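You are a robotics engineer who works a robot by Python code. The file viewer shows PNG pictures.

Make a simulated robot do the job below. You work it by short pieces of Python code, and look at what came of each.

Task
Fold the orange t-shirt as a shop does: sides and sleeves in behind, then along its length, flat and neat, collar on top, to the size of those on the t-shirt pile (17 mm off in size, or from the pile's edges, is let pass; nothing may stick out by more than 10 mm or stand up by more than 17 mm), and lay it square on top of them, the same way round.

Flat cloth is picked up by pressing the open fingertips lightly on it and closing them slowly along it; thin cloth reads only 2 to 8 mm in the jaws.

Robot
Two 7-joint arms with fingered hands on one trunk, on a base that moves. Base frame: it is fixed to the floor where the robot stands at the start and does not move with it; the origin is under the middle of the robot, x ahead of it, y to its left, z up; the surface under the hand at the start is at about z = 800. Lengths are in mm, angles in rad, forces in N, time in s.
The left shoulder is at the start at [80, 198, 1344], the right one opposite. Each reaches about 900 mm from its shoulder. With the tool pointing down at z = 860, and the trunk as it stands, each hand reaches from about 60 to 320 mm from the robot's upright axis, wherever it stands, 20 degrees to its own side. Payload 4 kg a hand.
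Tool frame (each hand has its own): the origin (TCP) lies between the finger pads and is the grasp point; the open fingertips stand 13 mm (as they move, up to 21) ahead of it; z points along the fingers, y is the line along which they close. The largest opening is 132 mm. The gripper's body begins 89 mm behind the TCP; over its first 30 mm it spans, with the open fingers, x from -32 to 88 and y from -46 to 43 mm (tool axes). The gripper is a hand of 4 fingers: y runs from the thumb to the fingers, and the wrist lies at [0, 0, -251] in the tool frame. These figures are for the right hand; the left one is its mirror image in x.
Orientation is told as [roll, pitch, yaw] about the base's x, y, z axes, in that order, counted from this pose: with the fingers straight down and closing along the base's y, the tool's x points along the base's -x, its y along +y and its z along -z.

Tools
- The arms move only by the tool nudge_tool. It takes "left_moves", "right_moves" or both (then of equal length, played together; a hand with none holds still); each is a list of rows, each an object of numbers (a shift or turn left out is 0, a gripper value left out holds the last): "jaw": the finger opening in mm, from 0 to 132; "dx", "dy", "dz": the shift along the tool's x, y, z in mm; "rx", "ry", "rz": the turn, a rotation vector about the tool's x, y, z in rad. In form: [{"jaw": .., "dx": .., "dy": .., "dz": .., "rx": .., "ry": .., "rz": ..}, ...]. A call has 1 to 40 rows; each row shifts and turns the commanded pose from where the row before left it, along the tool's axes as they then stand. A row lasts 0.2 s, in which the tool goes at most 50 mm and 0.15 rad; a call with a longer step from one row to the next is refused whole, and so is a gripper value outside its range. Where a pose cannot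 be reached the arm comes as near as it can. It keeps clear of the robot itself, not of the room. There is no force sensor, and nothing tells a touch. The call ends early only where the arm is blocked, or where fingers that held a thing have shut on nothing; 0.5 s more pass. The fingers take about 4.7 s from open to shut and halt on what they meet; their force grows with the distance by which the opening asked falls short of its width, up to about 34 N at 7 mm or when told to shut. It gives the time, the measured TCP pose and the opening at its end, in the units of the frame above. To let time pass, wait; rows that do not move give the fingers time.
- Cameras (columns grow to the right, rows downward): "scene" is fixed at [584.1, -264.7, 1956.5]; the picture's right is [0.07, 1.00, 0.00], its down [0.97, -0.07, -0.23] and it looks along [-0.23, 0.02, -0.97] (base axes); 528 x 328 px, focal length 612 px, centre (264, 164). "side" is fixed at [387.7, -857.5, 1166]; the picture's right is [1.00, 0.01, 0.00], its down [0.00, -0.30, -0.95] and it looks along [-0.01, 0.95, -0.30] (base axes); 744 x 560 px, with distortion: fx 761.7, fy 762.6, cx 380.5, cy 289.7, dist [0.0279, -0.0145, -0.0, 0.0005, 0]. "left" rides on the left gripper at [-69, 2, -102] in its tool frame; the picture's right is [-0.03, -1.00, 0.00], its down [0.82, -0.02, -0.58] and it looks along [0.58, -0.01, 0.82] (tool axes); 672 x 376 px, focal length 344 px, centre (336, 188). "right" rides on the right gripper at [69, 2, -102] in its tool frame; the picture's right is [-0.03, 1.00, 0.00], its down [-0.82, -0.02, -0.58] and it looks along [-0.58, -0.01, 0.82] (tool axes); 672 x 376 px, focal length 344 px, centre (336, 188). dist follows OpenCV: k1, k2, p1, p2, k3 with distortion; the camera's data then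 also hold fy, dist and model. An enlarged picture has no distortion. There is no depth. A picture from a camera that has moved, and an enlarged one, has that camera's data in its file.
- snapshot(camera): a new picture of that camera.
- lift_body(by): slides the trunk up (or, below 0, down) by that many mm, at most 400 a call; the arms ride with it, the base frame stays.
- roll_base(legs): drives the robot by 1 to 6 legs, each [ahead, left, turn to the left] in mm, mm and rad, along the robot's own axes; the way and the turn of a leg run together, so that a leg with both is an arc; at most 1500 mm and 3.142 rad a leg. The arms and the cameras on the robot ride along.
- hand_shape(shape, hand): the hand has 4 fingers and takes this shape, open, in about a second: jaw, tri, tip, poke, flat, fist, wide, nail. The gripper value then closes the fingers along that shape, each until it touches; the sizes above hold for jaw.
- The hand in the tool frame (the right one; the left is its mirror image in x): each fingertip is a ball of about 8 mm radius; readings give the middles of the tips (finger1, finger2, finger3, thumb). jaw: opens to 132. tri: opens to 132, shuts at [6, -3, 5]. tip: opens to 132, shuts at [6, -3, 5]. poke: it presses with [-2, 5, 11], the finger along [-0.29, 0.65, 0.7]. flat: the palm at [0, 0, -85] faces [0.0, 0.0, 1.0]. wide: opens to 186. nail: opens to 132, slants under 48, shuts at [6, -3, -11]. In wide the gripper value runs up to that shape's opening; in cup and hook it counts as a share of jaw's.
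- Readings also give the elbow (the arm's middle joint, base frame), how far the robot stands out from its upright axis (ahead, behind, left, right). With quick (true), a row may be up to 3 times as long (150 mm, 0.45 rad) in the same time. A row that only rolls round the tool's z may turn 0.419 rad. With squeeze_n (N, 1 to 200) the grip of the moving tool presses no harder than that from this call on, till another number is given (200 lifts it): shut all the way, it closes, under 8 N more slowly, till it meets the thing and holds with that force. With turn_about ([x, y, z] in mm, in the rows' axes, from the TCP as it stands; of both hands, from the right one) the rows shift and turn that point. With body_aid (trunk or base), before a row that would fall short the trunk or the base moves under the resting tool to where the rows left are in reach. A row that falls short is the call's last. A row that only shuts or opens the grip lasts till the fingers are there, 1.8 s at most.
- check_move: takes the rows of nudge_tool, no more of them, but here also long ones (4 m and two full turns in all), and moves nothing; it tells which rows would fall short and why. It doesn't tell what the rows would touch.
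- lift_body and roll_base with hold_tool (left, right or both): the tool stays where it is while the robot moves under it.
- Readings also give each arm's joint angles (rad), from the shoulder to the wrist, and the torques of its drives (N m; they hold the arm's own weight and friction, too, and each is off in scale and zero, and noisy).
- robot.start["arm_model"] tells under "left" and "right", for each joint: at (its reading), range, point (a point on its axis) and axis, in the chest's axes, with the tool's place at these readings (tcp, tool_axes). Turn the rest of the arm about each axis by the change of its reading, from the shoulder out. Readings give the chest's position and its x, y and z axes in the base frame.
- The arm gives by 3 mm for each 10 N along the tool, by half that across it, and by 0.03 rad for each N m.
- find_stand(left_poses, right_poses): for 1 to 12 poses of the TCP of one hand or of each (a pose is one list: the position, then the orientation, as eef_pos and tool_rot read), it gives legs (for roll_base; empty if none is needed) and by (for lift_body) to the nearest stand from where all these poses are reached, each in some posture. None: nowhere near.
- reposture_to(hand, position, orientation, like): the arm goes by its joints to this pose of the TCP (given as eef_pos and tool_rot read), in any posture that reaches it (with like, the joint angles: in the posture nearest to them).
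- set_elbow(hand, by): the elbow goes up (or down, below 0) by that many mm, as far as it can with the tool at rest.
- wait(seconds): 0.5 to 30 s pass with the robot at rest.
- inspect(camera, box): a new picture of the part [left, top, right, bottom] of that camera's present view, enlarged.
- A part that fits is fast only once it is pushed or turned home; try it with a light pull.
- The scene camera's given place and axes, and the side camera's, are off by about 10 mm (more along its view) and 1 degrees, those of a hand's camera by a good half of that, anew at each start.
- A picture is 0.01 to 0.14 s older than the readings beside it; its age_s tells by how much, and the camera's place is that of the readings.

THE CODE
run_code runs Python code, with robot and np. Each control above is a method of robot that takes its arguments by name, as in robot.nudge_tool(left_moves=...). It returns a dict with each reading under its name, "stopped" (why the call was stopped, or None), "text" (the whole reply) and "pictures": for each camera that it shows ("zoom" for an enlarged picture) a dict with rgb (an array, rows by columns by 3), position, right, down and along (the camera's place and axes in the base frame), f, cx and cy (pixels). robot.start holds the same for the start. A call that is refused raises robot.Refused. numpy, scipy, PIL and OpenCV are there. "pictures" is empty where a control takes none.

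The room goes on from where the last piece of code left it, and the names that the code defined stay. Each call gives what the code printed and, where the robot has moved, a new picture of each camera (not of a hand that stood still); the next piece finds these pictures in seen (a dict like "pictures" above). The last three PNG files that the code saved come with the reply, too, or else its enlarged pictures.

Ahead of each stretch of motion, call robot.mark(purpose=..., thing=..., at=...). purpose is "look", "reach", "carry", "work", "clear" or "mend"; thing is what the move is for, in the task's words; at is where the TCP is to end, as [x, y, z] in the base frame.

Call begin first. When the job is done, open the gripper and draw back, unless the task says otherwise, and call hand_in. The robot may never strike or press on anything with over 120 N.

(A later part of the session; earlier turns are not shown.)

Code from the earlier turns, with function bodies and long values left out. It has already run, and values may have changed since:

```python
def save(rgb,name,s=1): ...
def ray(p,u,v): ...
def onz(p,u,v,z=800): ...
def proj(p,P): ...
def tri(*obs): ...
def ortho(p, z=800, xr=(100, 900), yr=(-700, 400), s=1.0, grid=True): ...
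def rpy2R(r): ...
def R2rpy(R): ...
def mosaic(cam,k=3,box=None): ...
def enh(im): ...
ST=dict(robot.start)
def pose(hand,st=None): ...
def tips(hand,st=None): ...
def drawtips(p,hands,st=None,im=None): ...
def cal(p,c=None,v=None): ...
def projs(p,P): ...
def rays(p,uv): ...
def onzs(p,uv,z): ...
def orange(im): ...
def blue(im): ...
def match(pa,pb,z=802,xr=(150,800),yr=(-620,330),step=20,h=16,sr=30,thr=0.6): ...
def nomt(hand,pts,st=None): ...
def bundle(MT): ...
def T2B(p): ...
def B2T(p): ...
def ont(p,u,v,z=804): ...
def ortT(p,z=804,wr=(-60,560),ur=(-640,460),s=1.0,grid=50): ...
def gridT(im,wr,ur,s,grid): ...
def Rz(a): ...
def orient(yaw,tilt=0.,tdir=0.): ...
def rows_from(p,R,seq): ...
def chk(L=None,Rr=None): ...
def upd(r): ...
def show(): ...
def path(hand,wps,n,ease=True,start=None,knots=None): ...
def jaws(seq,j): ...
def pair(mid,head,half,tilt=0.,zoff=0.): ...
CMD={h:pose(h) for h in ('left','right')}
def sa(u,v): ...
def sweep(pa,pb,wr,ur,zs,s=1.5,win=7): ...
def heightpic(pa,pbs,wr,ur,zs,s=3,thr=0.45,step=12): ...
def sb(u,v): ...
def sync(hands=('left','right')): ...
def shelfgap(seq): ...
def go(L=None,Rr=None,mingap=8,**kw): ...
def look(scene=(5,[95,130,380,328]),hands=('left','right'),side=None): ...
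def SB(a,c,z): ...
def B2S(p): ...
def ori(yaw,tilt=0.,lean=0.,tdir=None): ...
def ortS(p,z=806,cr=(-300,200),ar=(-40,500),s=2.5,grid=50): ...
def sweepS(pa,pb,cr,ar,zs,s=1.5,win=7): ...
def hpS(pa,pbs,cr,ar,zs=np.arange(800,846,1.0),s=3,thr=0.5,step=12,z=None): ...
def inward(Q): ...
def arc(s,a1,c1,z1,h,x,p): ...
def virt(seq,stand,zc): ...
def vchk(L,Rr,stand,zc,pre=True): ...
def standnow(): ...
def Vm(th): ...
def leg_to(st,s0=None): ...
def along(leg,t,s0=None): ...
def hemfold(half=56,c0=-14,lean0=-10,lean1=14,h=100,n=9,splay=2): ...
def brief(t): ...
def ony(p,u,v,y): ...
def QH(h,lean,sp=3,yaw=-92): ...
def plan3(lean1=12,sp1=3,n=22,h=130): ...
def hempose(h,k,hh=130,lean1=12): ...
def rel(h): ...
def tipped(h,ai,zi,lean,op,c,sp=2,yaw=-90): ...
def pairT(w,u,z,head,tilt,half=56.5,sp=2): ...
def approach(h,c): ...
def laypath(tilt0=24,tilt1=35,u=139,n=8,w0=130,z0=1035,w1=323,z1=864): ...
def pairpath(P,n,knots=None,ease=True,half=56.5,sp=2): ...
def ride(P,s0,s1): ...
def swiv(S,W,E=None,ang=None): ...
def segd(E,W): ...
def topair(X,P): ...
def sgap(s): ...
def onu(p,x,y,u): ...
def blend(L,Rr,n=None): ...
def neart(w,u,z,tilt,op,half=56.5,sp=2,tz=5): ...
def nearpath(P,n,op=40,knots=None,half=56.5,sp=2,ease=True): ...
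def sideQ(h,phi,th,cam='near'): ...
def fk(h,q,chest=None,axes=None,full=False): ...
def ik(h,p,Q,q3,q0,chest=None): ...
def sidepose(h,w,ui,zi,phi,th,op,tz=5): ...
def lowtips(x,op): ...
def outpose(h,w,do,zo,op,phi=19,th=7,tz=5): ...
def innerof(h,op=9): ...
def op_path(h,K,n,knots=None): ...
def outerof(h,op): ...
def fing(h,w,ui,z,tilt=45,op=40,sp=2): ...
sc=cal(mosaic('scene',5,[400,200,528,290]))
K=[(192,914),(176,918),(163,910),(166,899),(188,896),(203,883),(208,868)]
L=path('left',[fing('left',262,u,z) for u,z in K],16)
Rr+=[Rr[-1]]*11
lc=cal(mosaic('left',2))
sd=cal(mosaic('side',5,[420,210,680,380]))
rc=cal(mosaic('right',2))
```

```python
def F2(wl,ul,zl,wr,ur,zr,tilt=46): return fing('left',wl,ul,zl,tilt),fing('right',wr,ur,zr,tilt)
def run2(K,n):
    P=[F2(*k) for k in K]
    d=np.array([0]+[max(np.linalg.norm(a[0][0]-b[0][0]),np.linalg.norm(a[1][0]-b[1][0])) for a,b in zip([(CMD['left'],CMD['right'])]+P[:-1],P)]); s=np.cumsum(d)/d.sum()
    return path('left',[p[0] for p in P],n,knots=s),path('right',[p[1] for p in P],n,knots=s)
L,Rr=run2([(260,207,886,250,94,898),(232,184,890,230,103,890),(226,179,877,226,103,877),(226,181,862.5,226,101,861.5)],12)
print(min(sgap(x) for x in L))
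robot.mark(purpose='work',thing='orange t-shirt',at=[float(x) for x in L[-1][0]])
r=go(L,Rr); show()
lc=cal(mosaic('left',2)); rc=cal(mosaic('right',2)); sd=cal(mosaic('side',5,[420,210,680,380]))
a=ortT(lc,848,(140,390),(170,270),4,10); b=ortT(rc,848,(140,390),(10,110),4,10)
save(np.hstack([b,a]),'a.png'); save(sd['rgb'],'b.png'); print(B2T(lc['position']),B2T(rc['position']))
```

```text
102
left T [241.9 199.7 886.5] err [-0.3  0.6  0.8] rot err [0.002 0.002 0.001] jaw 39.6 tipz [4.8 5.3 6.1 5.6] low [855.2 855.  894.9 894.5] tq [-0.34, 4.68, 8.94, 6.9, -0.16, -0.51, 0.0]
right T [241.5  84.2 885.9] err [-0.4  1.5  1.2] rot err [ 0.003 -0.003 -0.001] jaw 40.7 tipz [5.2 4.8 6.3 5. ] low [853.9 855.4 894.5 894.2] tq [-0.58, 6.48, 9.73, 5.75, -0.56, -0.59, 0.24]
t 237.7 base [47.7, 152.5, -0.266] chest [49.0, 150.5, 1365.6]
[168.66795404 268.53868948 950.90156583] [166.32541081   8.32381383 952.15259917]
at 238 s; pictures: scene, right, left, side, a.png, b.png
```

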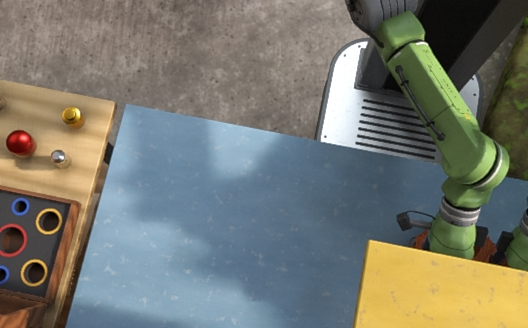

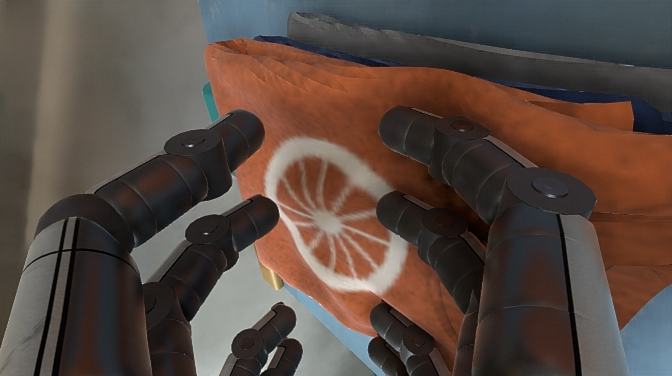

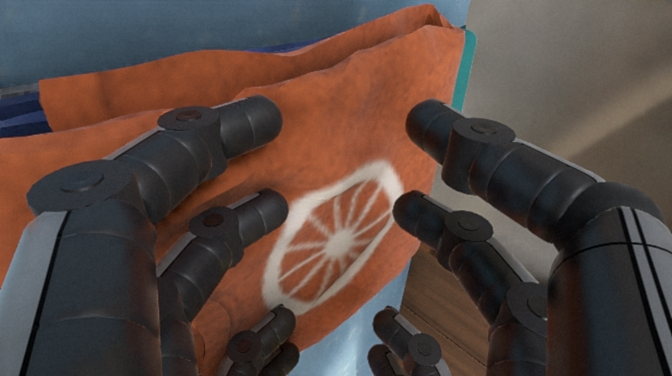

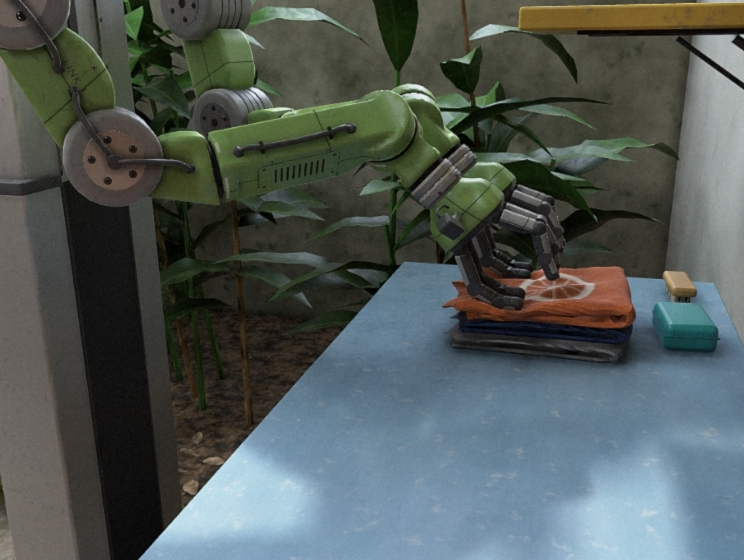

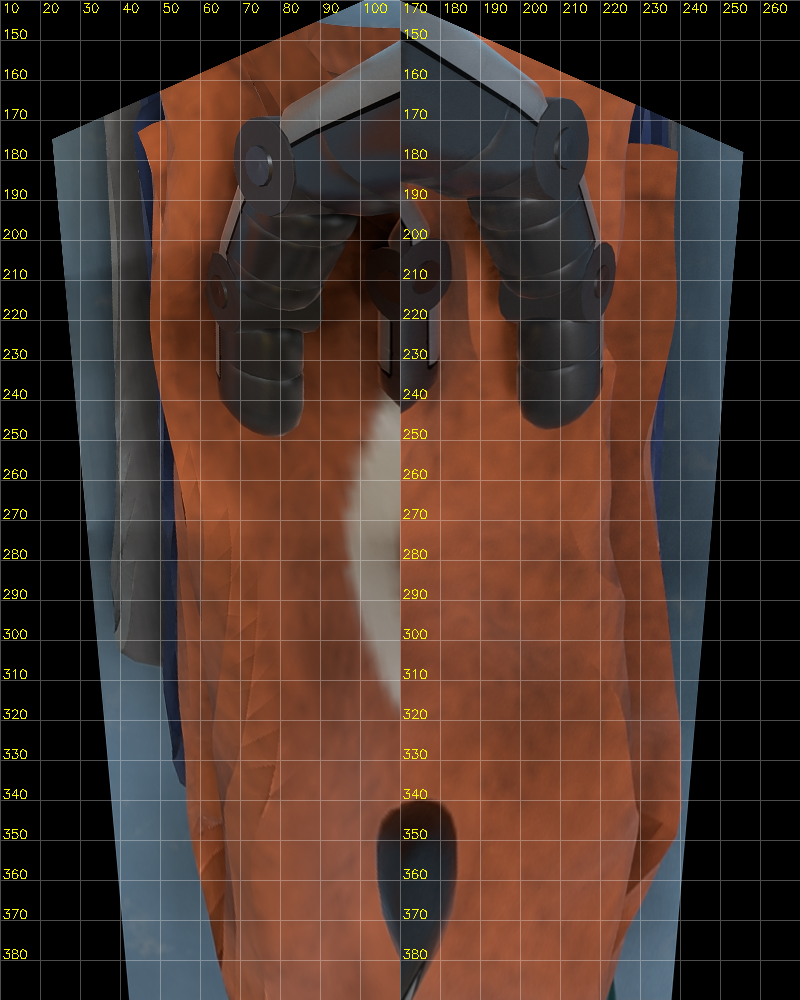

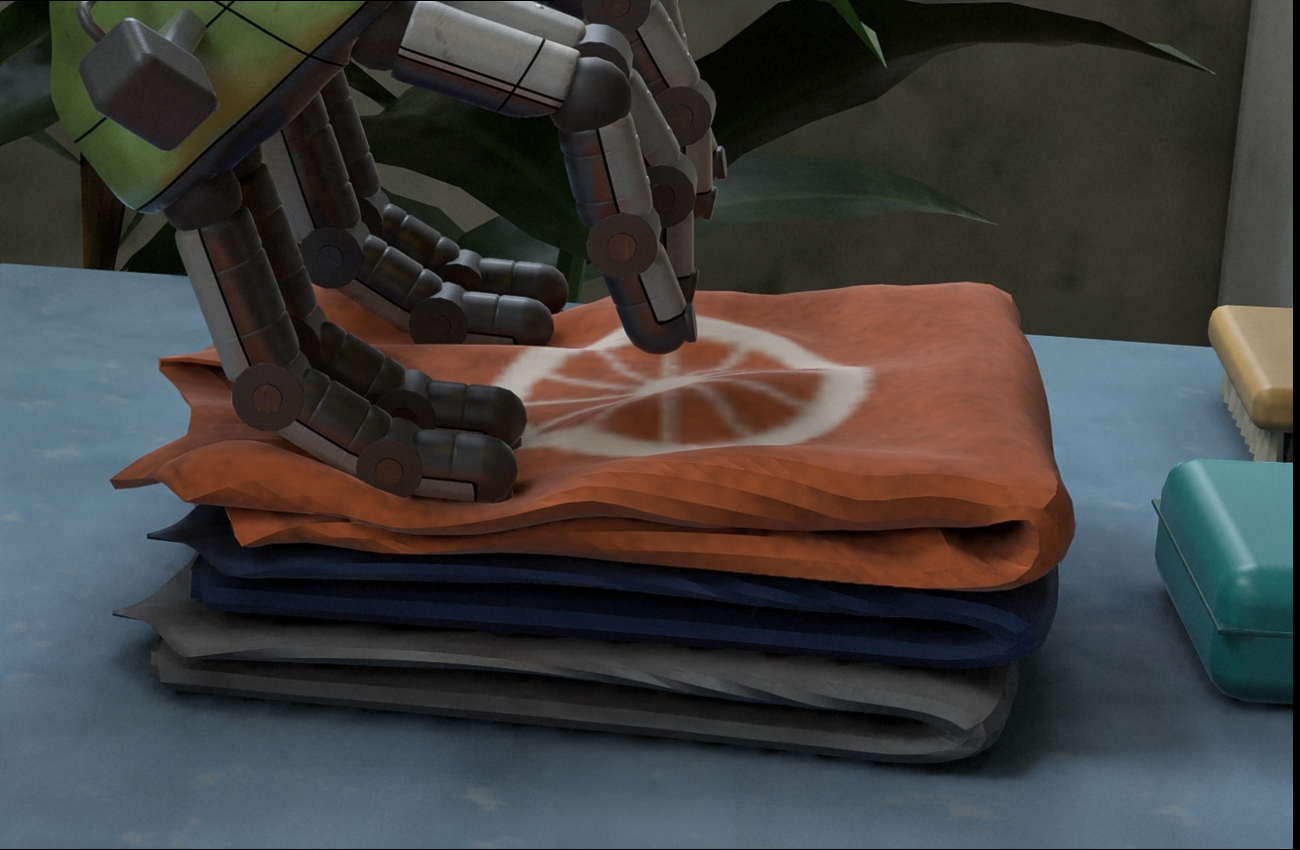

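```python
L,Rr=run2([(229,184,864,228,103.5,861.5),(236,192,864.5,231,108,861.5)],5)
r=go(L,Rr); show()
lc=cal(mosaic('left',2)); rc=cal(mosaic('right',2)); sd=cal(mosaic('side',5,[420,210,680,380]))
a=ortT(lc,848,(140,390),(170,270),4,10); b=ortT(rc,848,(140,390),(10,110),4,10)
save(np.hstack([b,a]),'a.png'); save(sd['rgb'],'b.png'); print(B2T(lc['position']),B2T(rc['position']))
```

```text
left T [252.7 210.4 888.7] err [0.4 0.2 1. ] rot err [0.002 0.002 0.001] jaw 40.3 tipz [5.1 5.3 6.1 5.6] low [857.1 857.2 897.1 896.7] tq [-0.28, 5.41, 9.82, 7.34, -0.2, -0.82, 0.07]
right T [246.6  91.  886. ] err [-0.4  1.3  1.3] rot err [ 0.004 -0.001 -0.001] jaw 40.7 tipz [5.1 4.8 6.3 5. ] low [854.  855.5 894.6 894.3] tq [-0.37, 6.11, 10.21, 6.07, -0.4, -0.6, 0.23]
t 239.9 base [47.7, 152.5, -0.266] chest [49.1, 150.4, 1365.5]
[179.54717628 279.32098343 953.00151918] [171.2848792   14.92977643 952.25553686]
at 241 s; pictures: scene, right, left, side, a.png, b.png
```

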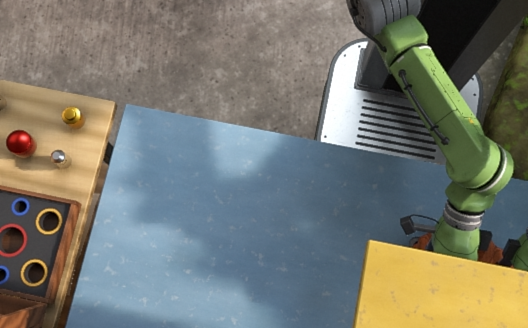

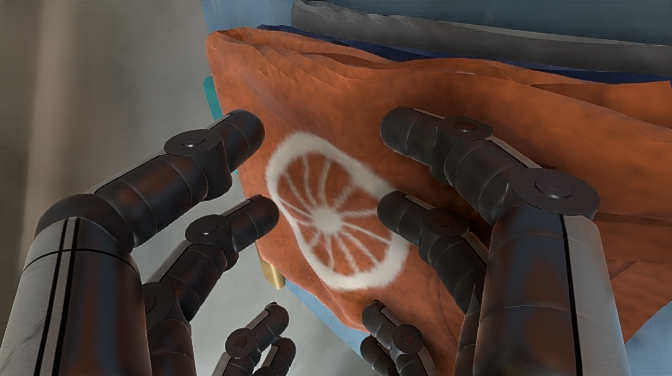

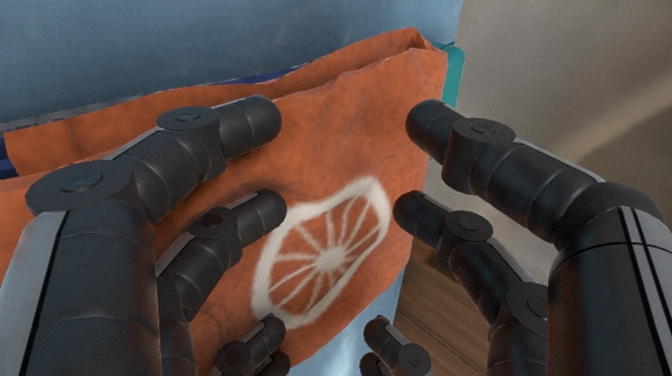

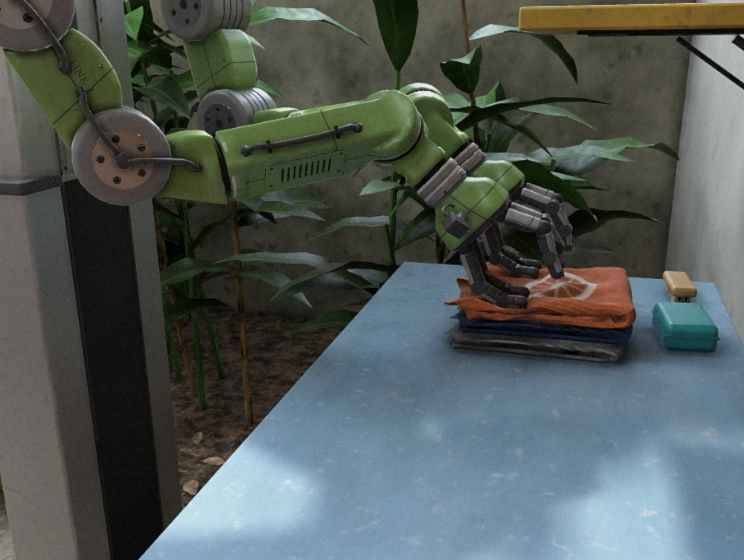

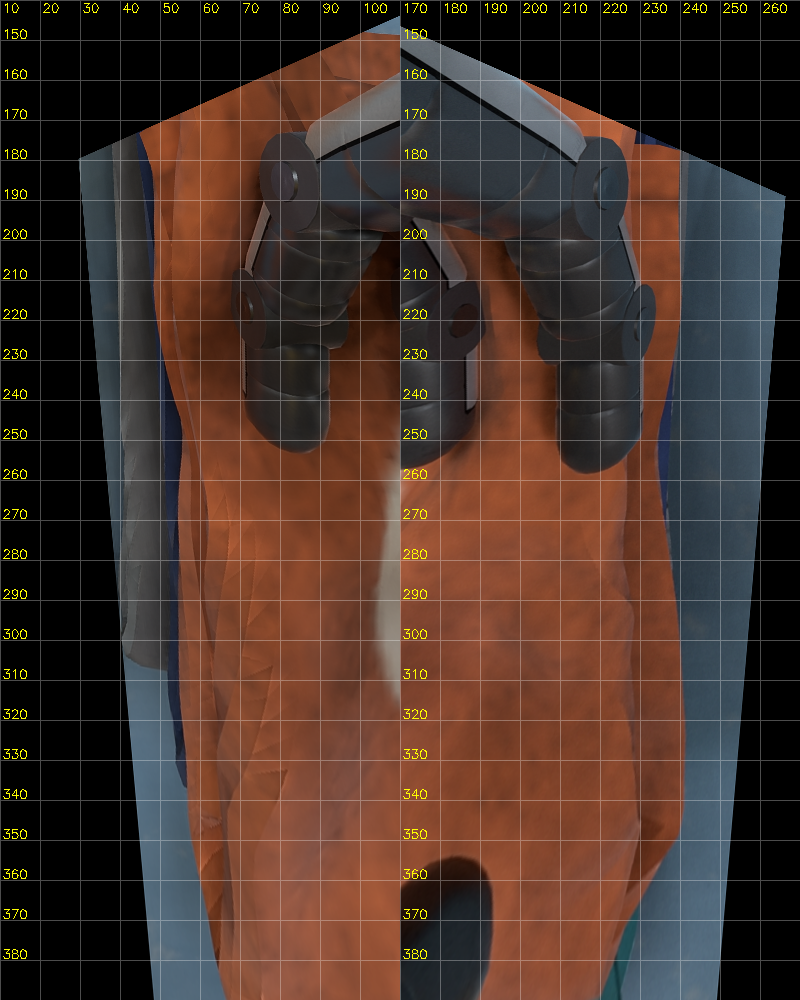

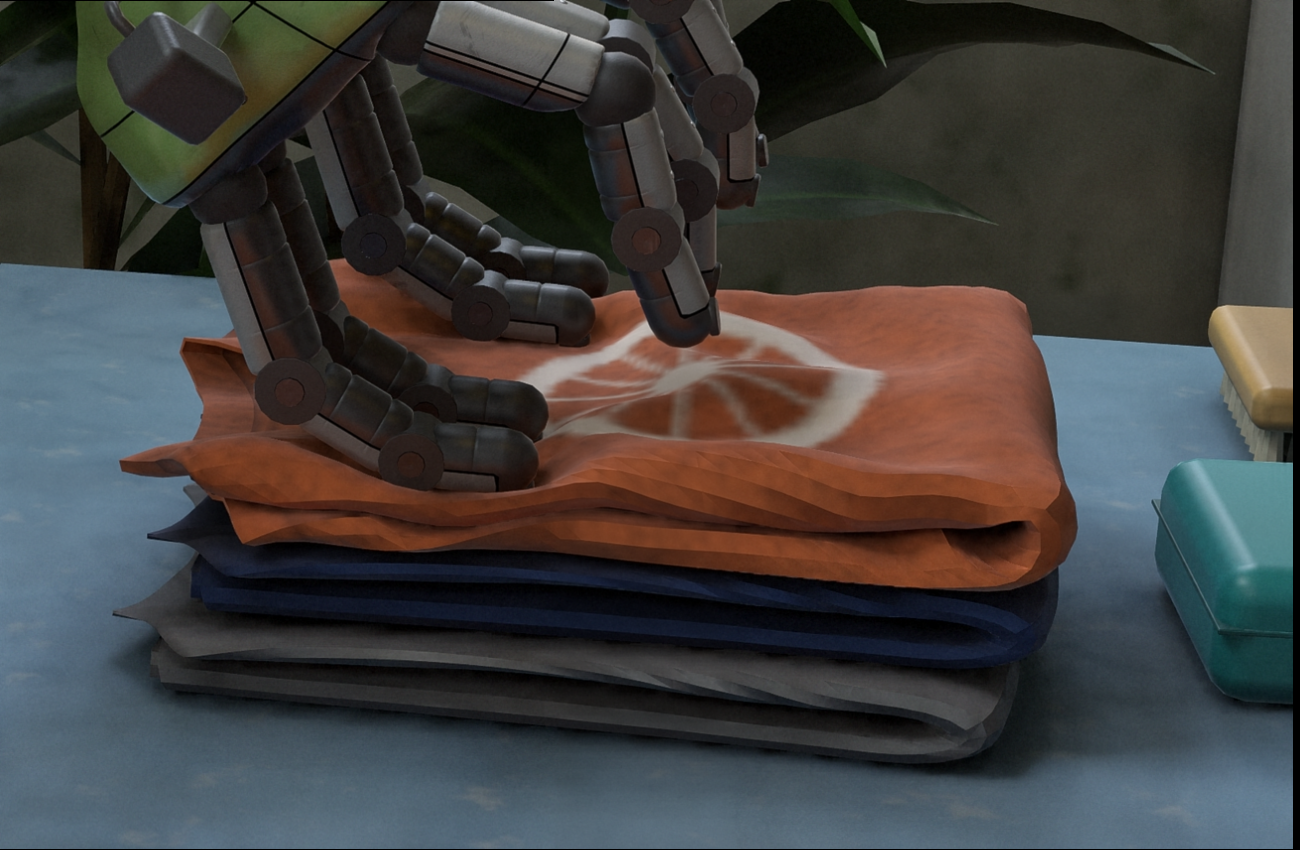

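```python
La,Ra=run2([(240,191,882,236,107,880),(268,186,890,266,106,890),(296,183,880,297,106,880),(298,183,863,299,106,862)],11)
def seg(K,n,start):
    P=[F2(*k) for k in K]
    d=np.array([0]+[max(np.linalg.norm(a[0][0]-b[0][0]),np.linalg.norm(a[1][0]-b[1][0])) for a,b in zip([start]+P[:-1],P)]); s=np.cumsum(d)/d.sum()
    return path('left',[p[0] for p in P],n,knots=s,start=start[0]),path('right',[p[1] for p in P],n,knots=s,start=start[1])
Lb,Rb=seg([(305,184,862.5,303,105,861.5)],3,(La[-1],Ra[-1]))
Lc,Rc=seg([(308,184,882,307,106,882),(328,183,892,328,107,892),(349,182,884,350,108,884),(351,182,862,352,108,861)],11,(Lb[-1],Rb[-1]))
L,Rr=La+Lb+Lc,Ra+Rb+Rc
print(min(sgap(x) for x in L),min(shelfgap(L)))
robot.mark(purpose='work',thing='orange t-shirt',at=[float(x) for x in L[-1][0]])
r=go(L,Rr); show()
lc=cal(mosaic('left',2)); rc=cal(mosaic('right',2)); sd=cal(mosaic('side',5,[420,210,680,380]))
a=ortT(lc,848,(260,400),(170,270),4,10); b=ortT(rc,848,(260,400),(10,110),4,10)
save(np.hstack([b,a]),'a.png'); save(sd['rgb'],'b.png'); print(B2T(lc['position']),B2T(rc['position']))
```

```text
41 30
left T [367.6 200.9 886.6] err [0.5 0.6 1.4] rot err [0.002 0.002 0.001] jaw 40.0 tipz [5.7 5.3 6.1 5.6] low [854.7 855.1 895.  894.6] tq [-0.32, 10.02, 10.49, 6.35, 0.04, -0.57, 0.04]
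right T [367.2  91.4 886.2] err [-0.6  1.8  2. ] rot err [ 0.003 -0.003 -0.001] jaw 40.3 tipz [4.7 4.9 6.3 5. ] low [854.5 856.3 894.8 894.5] tq [-0.28, 10.33, 11.52, 6.0, -0.28, -0.39, 0.16]
t 246.4 base [47.7, 152.5, -0.266] chest [50.4, 150.2, 1365.6]
[294.51424349 269.84577538 950.99906136] [291.85955743  15.44447171 952.44948048]
at 247 s; pictures: scene, right, left, side, a.png, b.png
```

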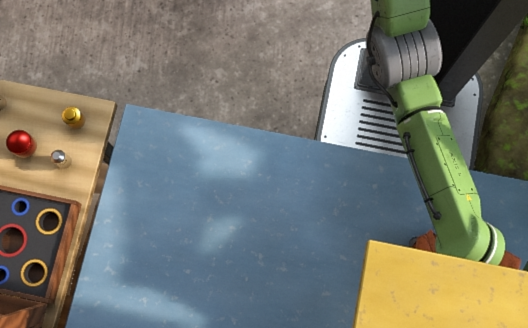

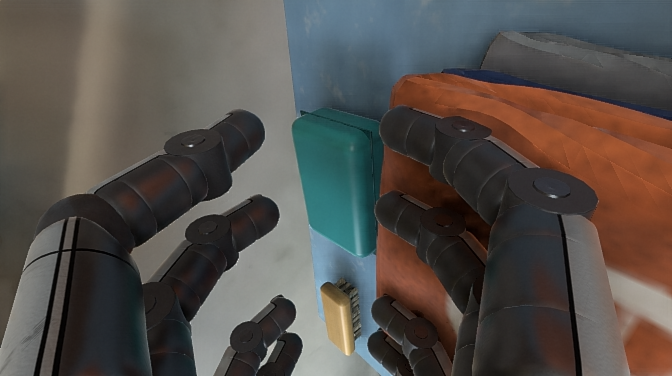

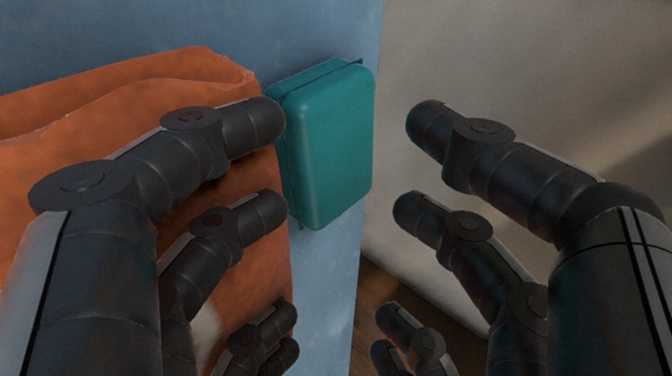

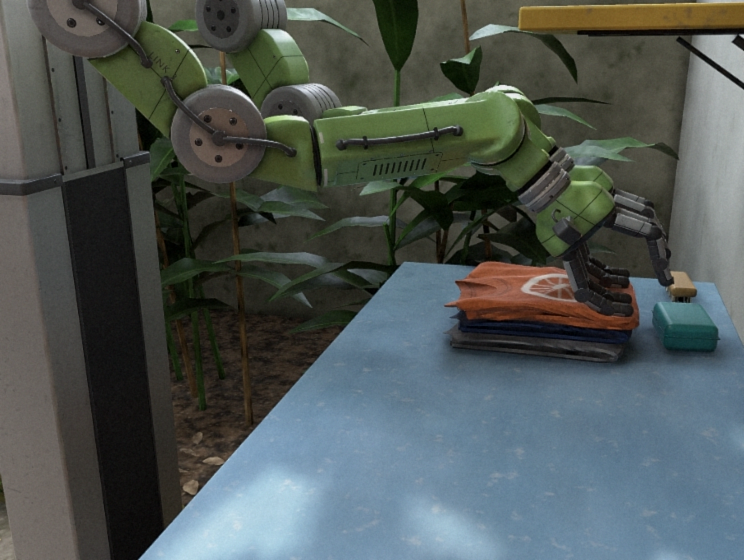

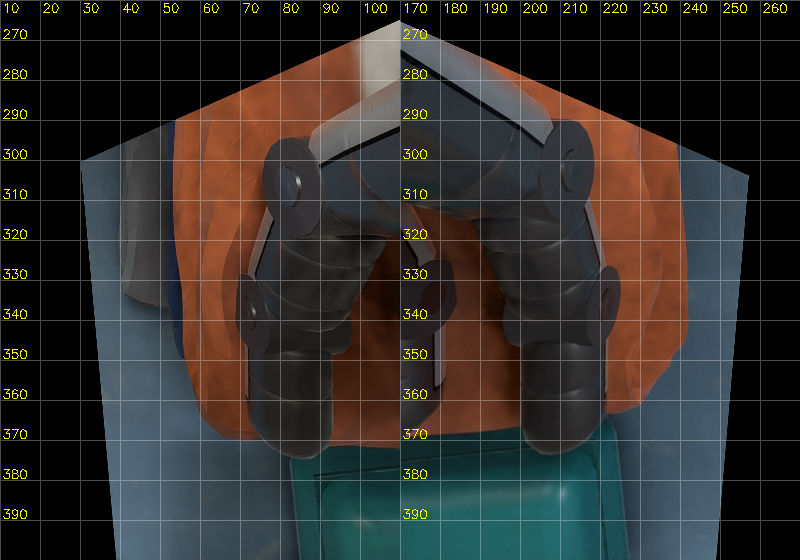

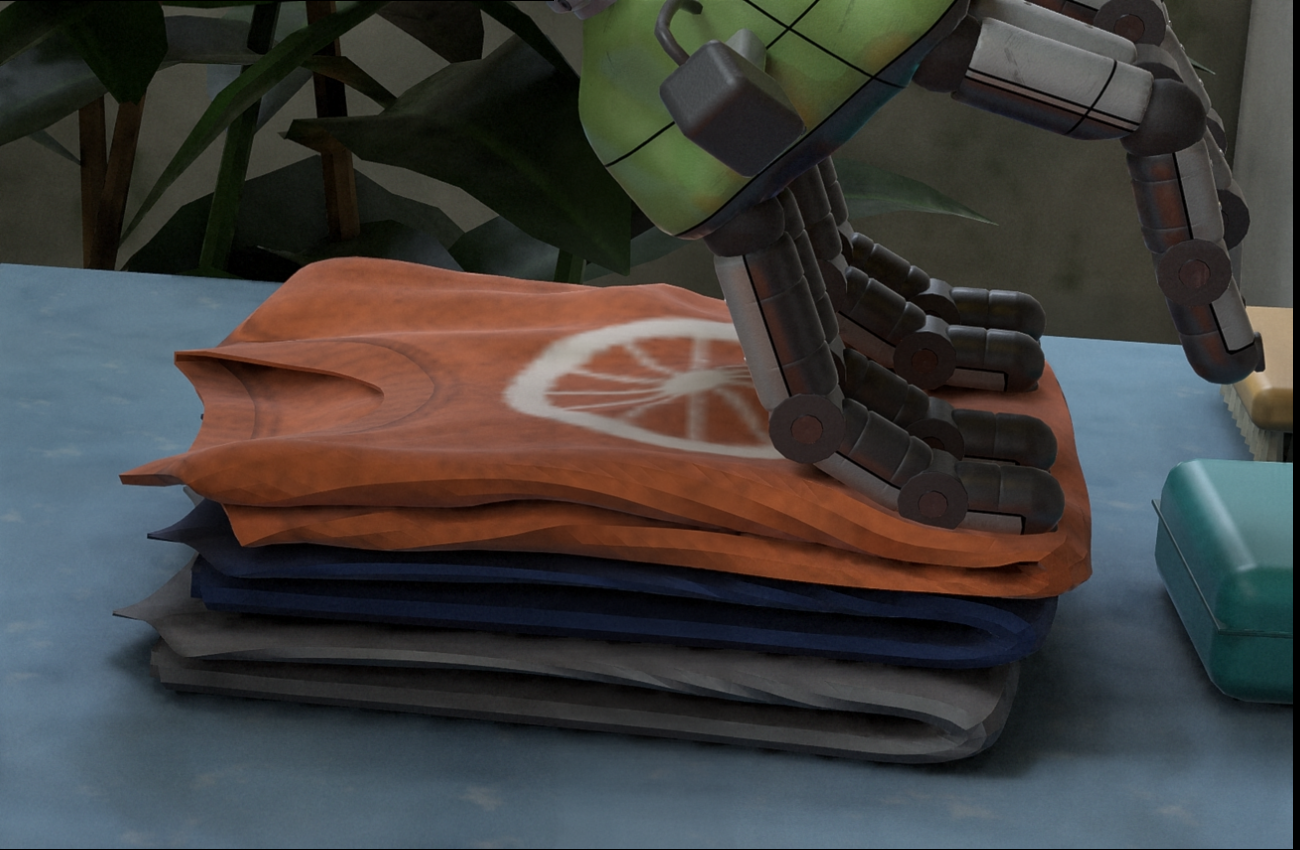

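```python
show()
```

```text
left T [367.6 200.9 886.6] err [0.5 0.6 1.4] rot err [0.002 0.002 0.001] jaw 40.0 tipz [5.7 5.3 6.1 5.6] low [854.7 855.1 895.  894.6] tq [-0.32, 10.02, 10.49, 6.35, 0.04, -0.57, 0.04]
right T [367.2  91.4 886.2] err [-0.6  1.8  2. ] rot err [ 0.003 -0.003 -0.001] jaw 40.3 tipz [4.7 4.9 6.3 5. ] low [854.5 856.3 894.8 894.5] tq [-0.28, 10.33, 11.52, 6.0, -0.28, -0.39, 0.16]
t 246.4 base [47.7, 152.5, -0.266] chest [50.4, 150.2, 1365.6]
at 247 s; pictures: none, as the robot has not moved
```

```python
ps=cal(mosaic('side',5,[420,210,680,380])); save(ps['rgb'],'s.png')
pc=cal(mosaic('scene',5,[400,200,528,290])); save(pc['rgb'],'c.png',1.5)
pl=robot.snapshot(camera='left')['pictures']['left']; pr=robot.snapshot(camera='right')['pictures']['right']
save(np.vstack([pl['rgb'],pr['rgb']]),'h.png',1.3)
```

```text
at 247 s; pictures: s.png, c.png, h.png
```

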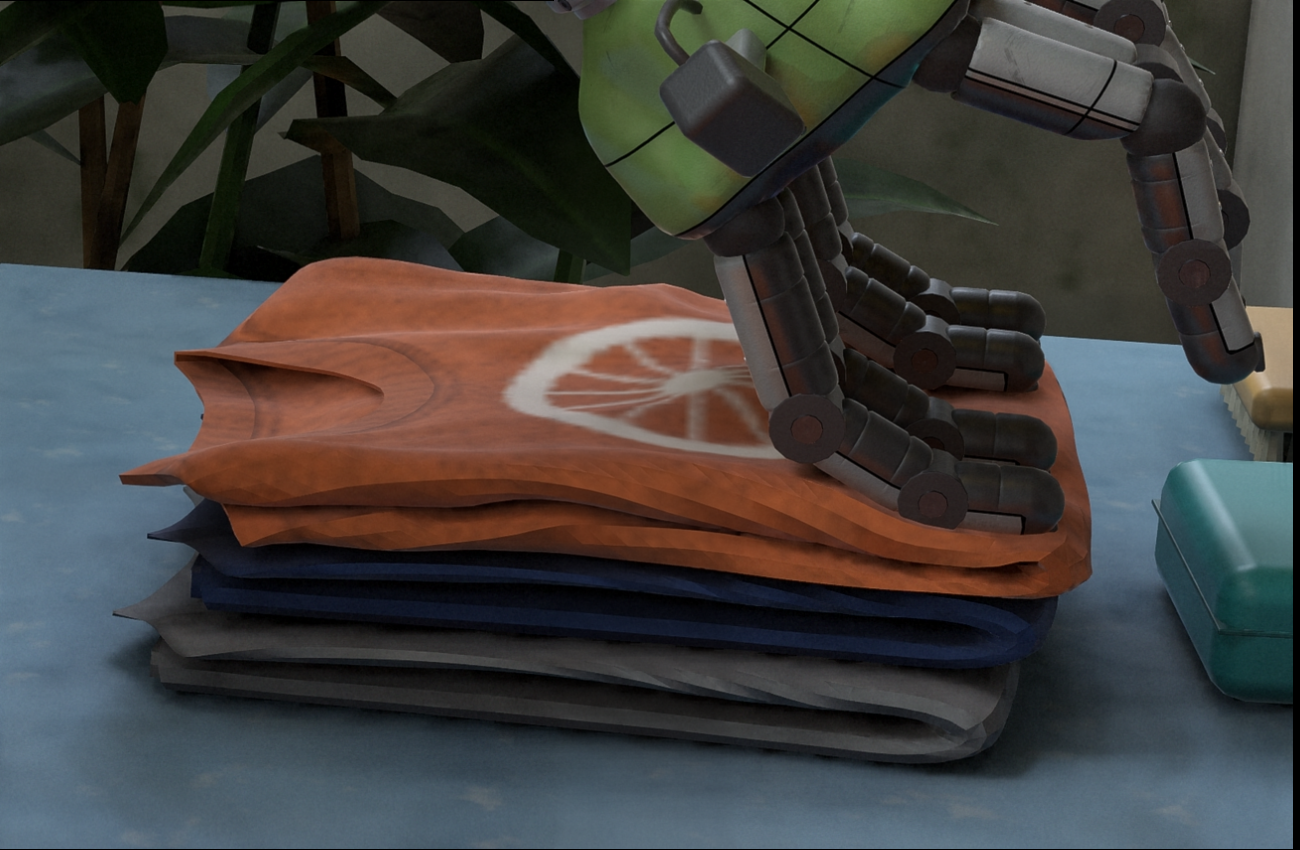

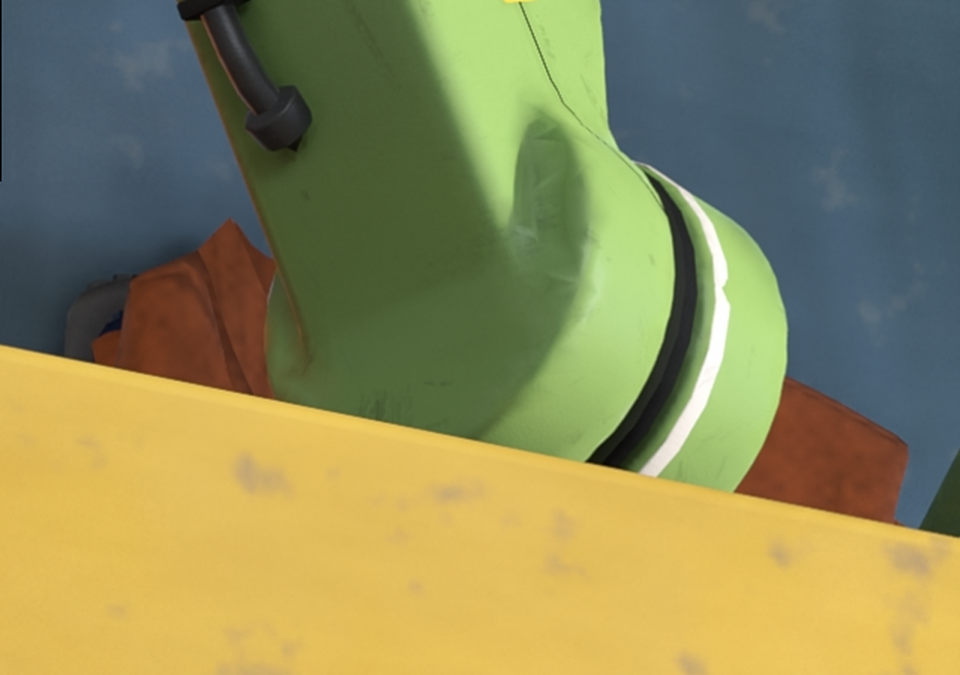

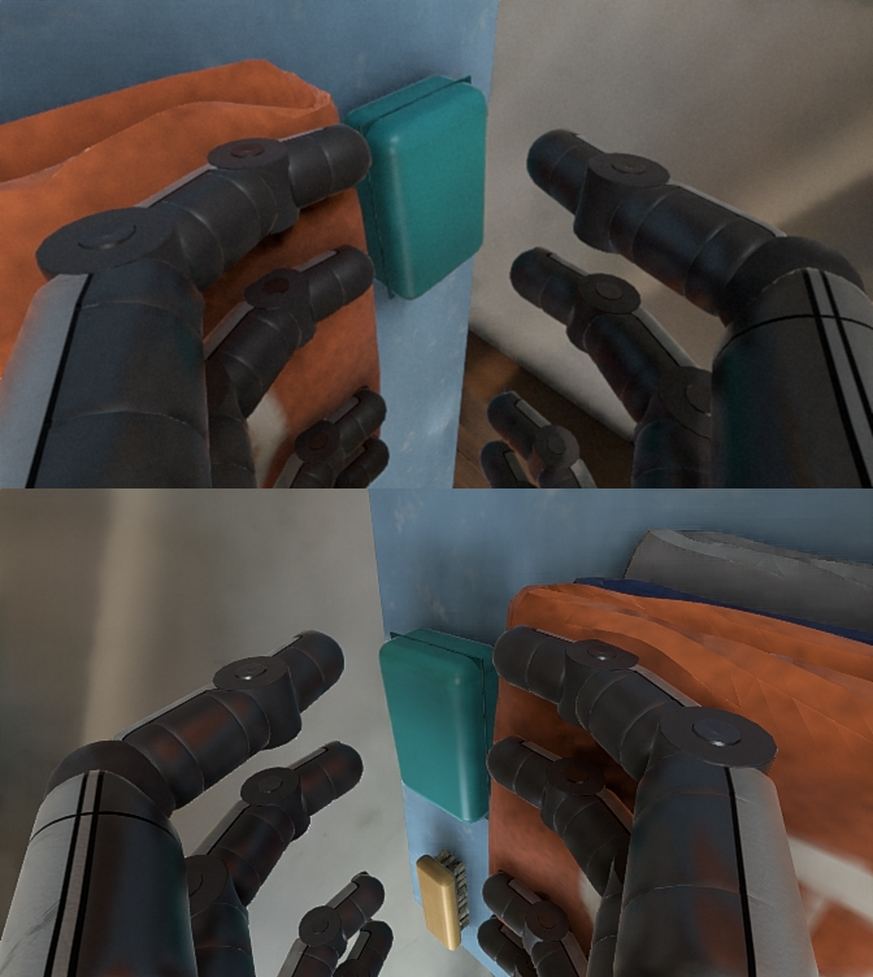

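```python
robot.mark(purpose='work',thing='orange t-shirt',at=list(map(float,fing('left',345,255,851,46)[0])))
K=[(351,182,880),(350,200,890),(347,243,886),(345,256,868),(345,255,851)]
L=path('left',[fing('left',*k,46) for k in K],9)
print(shelfgap(L),[sgap(s) for s in L])
r=go(L,None); show()
ps=cal(mosaic('side',5,[420,210,680,380])); save(ps['rgb'],'s.png')
pl=cal(mosaic('left',2)); save(pl['rgb'],'l.png')
save(ortT(pl,848,(200,400),(170,290),5,10),'o.png')
```

```text
[42, 33, 26, 26, 28, 32, 44, 55, 63] [52, 43, 36, 37, 39, 42, 55, 66, 74]
left hand would fall short: row 7, 8 (row 7: joint 5 at its end (1 is at the shoulder); short by 5.0 mm and 0.0 rad; another posture of the arm reaches the last pose; with body_aid the robot looks for a place from which the rows are in reach)
Traceback (most recent call last):
  File "code148", line 5, in <module>
    r=go(L,None); show()
  File "code39", line 9, in go
    return _go(L,Rr,**kw)
  File "code13", line 40, in go
    if not dry: raise RuntimeError('not in reach')
                ^^^^^^^^^^^^^^^^^^^^^^^^^^^^^^^^^^
RuntimeError: not in reach
at 247 s; pictures: scene, side
```

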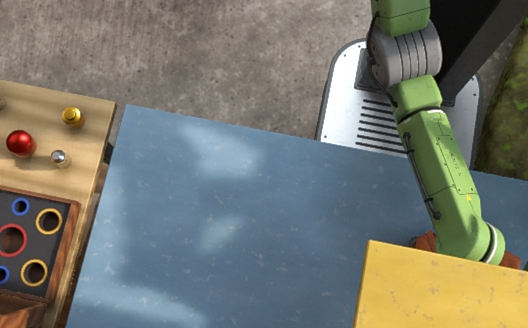

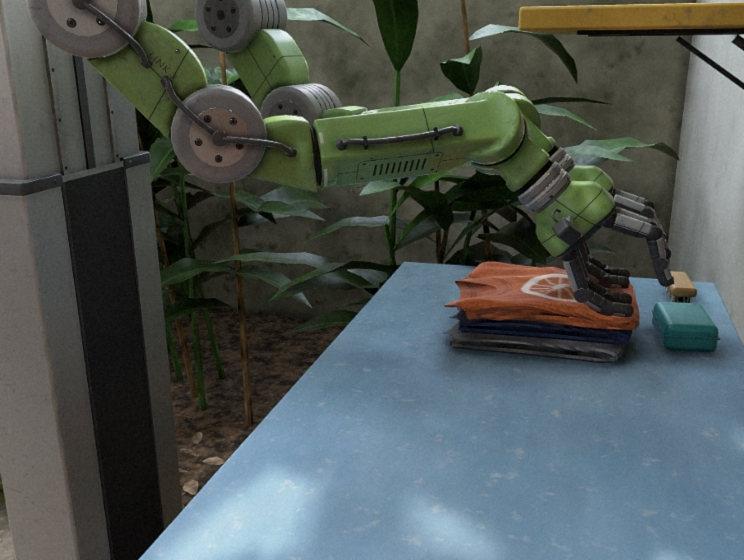

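```python
print(ST['left_joints'] if 'left_joints' in ST else [k for k in ST])
for sp in (2,0,-3,5,8):
  for tilt in (46,43,49):
    L=path('left',[fing('left',*k,tilt,40,sp) for k in K+[(345,240,851)]],11)
    print(sp,tilt); go(L,None,dry=True)
```

```text
['stopped', 'text', 't', 'left_eef_pos', 'left_tool_rot', 'left_grip_width', 'left_shape', 'left_fingertips', 'left_joint angles', 'left_joint torques', 'left_elbow', 'right_eef_pos', 'right_tool_rot', 'right_grip_width', 'right_shape', 'right_fingertips', 'right_joint angles', 'right_joint torques', 'right_elbow', 'trunk travel left (down, up)', 'robot x, y, heading', 'stands out', 'chest position', 'chest axes', 'pictures', 'arm_model', "left joints allow a turn about the tool's z of", "right joints allow a turn about the tool's z of", 'stopped in row 10 (right hand)', 'right hand out of reach, approached as far as the arm can', 'stopped in leg 1', 'taken']
2 46
shelf gap 26
left_moves 11 16.6 0.0
left hand would fall short: row 9 (row 9: joint 3, 5 at its end (1 is at the shoulder); short by 8.0 mm and 0.017 rad; another posture of the arm reaches the last pose; with body_aid the robot looks for a place from which the rows are in reach)
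2 43
shelf gap 14
left_moves 11 16.5 0.03
every row is in reach
2 49
shelf gap 39
left_moves 11 16.7 0.029
left hand would fall short: row 8 (row 8: joint 3, 5 at its end (1 is at the shoulder); short by 10.0 mm and 0.017 rad; another posture of the arm reaches the last pose; with body_aid the robot looks for a place from which the rows are in reach)
0 46
shelf gap 26
left_moves 11 16.6 0.02
every row is in reach
0 43
shelf gap 13
left_moves 11 16.6 0.037
every row is in reach
0 49
shelf gap 39
left_moves 11 16.7 0.034
every row is in reach
-3 46
shelf gap 26
left_moves 11 16.7 0.048
every row is in reach
-3 43
shelf gap 13
left_moves 11 16.8 0.053
every row is in reach
-3 49
shelf gap 38
left_moves 11 16.8 0.053
every row is in reach
5 46
shelf gap 26
left_moves 11 16.6 0.03
left hand would fall short: row 5, 6, 7, 8, 9 (row 5: joint 5 at its end (1 is at the shoulder); short by 5.0 mm and 0.0 rad; another posture of the arm reaches the last pose; with body_aid the robot looks for a place from which the rows are in reach)
5 43
shelf gap 14
left_moves 11 16.5 0.042
left hand would fall short: row 7, 9 (row 7: joint 3, 5 at its end (1 is at the shoulder); short by 9.0 mm and 0.017 rad; another posture of the arm reaches the last pose; with body_aid the robot looks for a place from which the rows are in reach)
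5 49
shelf gap 39
left_moves 11 16.6 0.042
left hand would fall short: row 5, 7, 9 (row 5: joint 3, 5 at its end (1 is at the shoulder); short by 10.0 mm and 0.017 rad; another posture of the arm reaches the last pose; with body_aid the robot looks for a place from which the rows are in reach)
8 46
shelf gap 27
left_moves 11 16.8 0.053
left hand would fall short: row 2, 3, 5, 7, 9 (row 2: joint 5 at its end (1 is at the shoulder); short by 3.0 mm and 0.017 rad; another posture of the arm reaches the last pose; with body_aid the robot looks for a place from which the rows are in reach)
8 43
shelf gap 15
left_moves 11 17.0 0.054
left hand would fall short: row 5, 7, 9 (row 5: joint 3, 5 at its end (1 is at the shoulder); short by 19.0 mm and 0.017 rad; another posture of the arm reaches the last pose; with body_aid the robot looks for a place from which the rows are in reach)
8 49
shelf gap 39
left_moves 11 17.0 0.054
left hand would fall short: row 3, 5, 7, 9 (row 3: joint 5 at its end (1 is at the shoulder); short by 7.0 mm and 0.017 rad; another posture of the arm reaches the last pose; with body_aid the robot looks for a place from which the rows are in reach)
at 247 s; pictures: scene, side
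```

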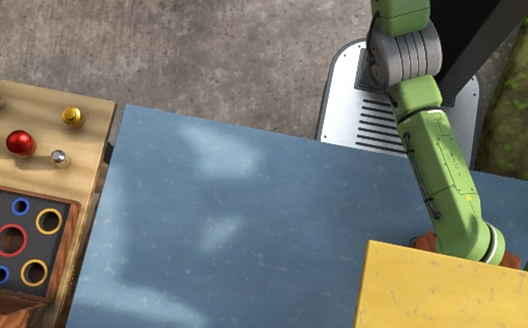

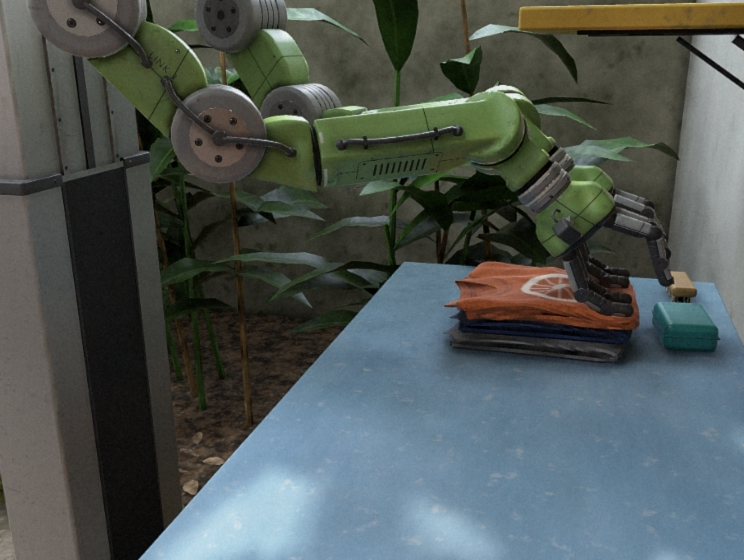

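```python
robot.mark(purpose='work',thing='orange t-shirt',at=list(map(float,fing('left',345,255,850,46,40,-1)[0])))
K=[(351,182,880,46,40,1.5),(350,200,889,46,40,0.5),(347,243,885,46,40,-1),(345,256,868,46,40,-1),(345,255,850,46,40,-1)]
L=path('left',[fing('left',*k) for k in K],9)
r=go(L,None); show()
ps=cal(mosaic('side',5,[420,210,680,380])); save(ps['rgb'],'s.png')
pl=cal(mosaic('left',2)); save(pl['rgb'],'l.png')
save(ortT(pl,848,(200,400),(170,290),5,10),'o.png')
```

```text
left T [361.3 273.2 874.4] err [0.7 0.1 0.6] rot err [-0.003 -0.001 -0.001] jaw 40.0 tipz [4.9 5.3 6.1 5.6] low [842.7 842.2 882.2 883.1] tq [-0.79, 10.21, 11.67, 7.29, 0.0, -0.79, 0.03]
right T [367.2  91.4 886. ] err [-0.6  1.8  1.8] rot err [ 0.003 -0.003 -0.001] jaw 40.3 tipz [5.8 5.1 6.3 5. ] low [853.4 855.3 894.6 894.3] tq [-0.41, 10.28, 11.29, 5.74, -0.27, -0.36, 0.23]
t 248.7 base [47.7, 152.5, -0.266] chest [50.7, 150.4, 1365.5]
at 249 s; pictures: scene, left, side, s.png, l.png, o.png
```

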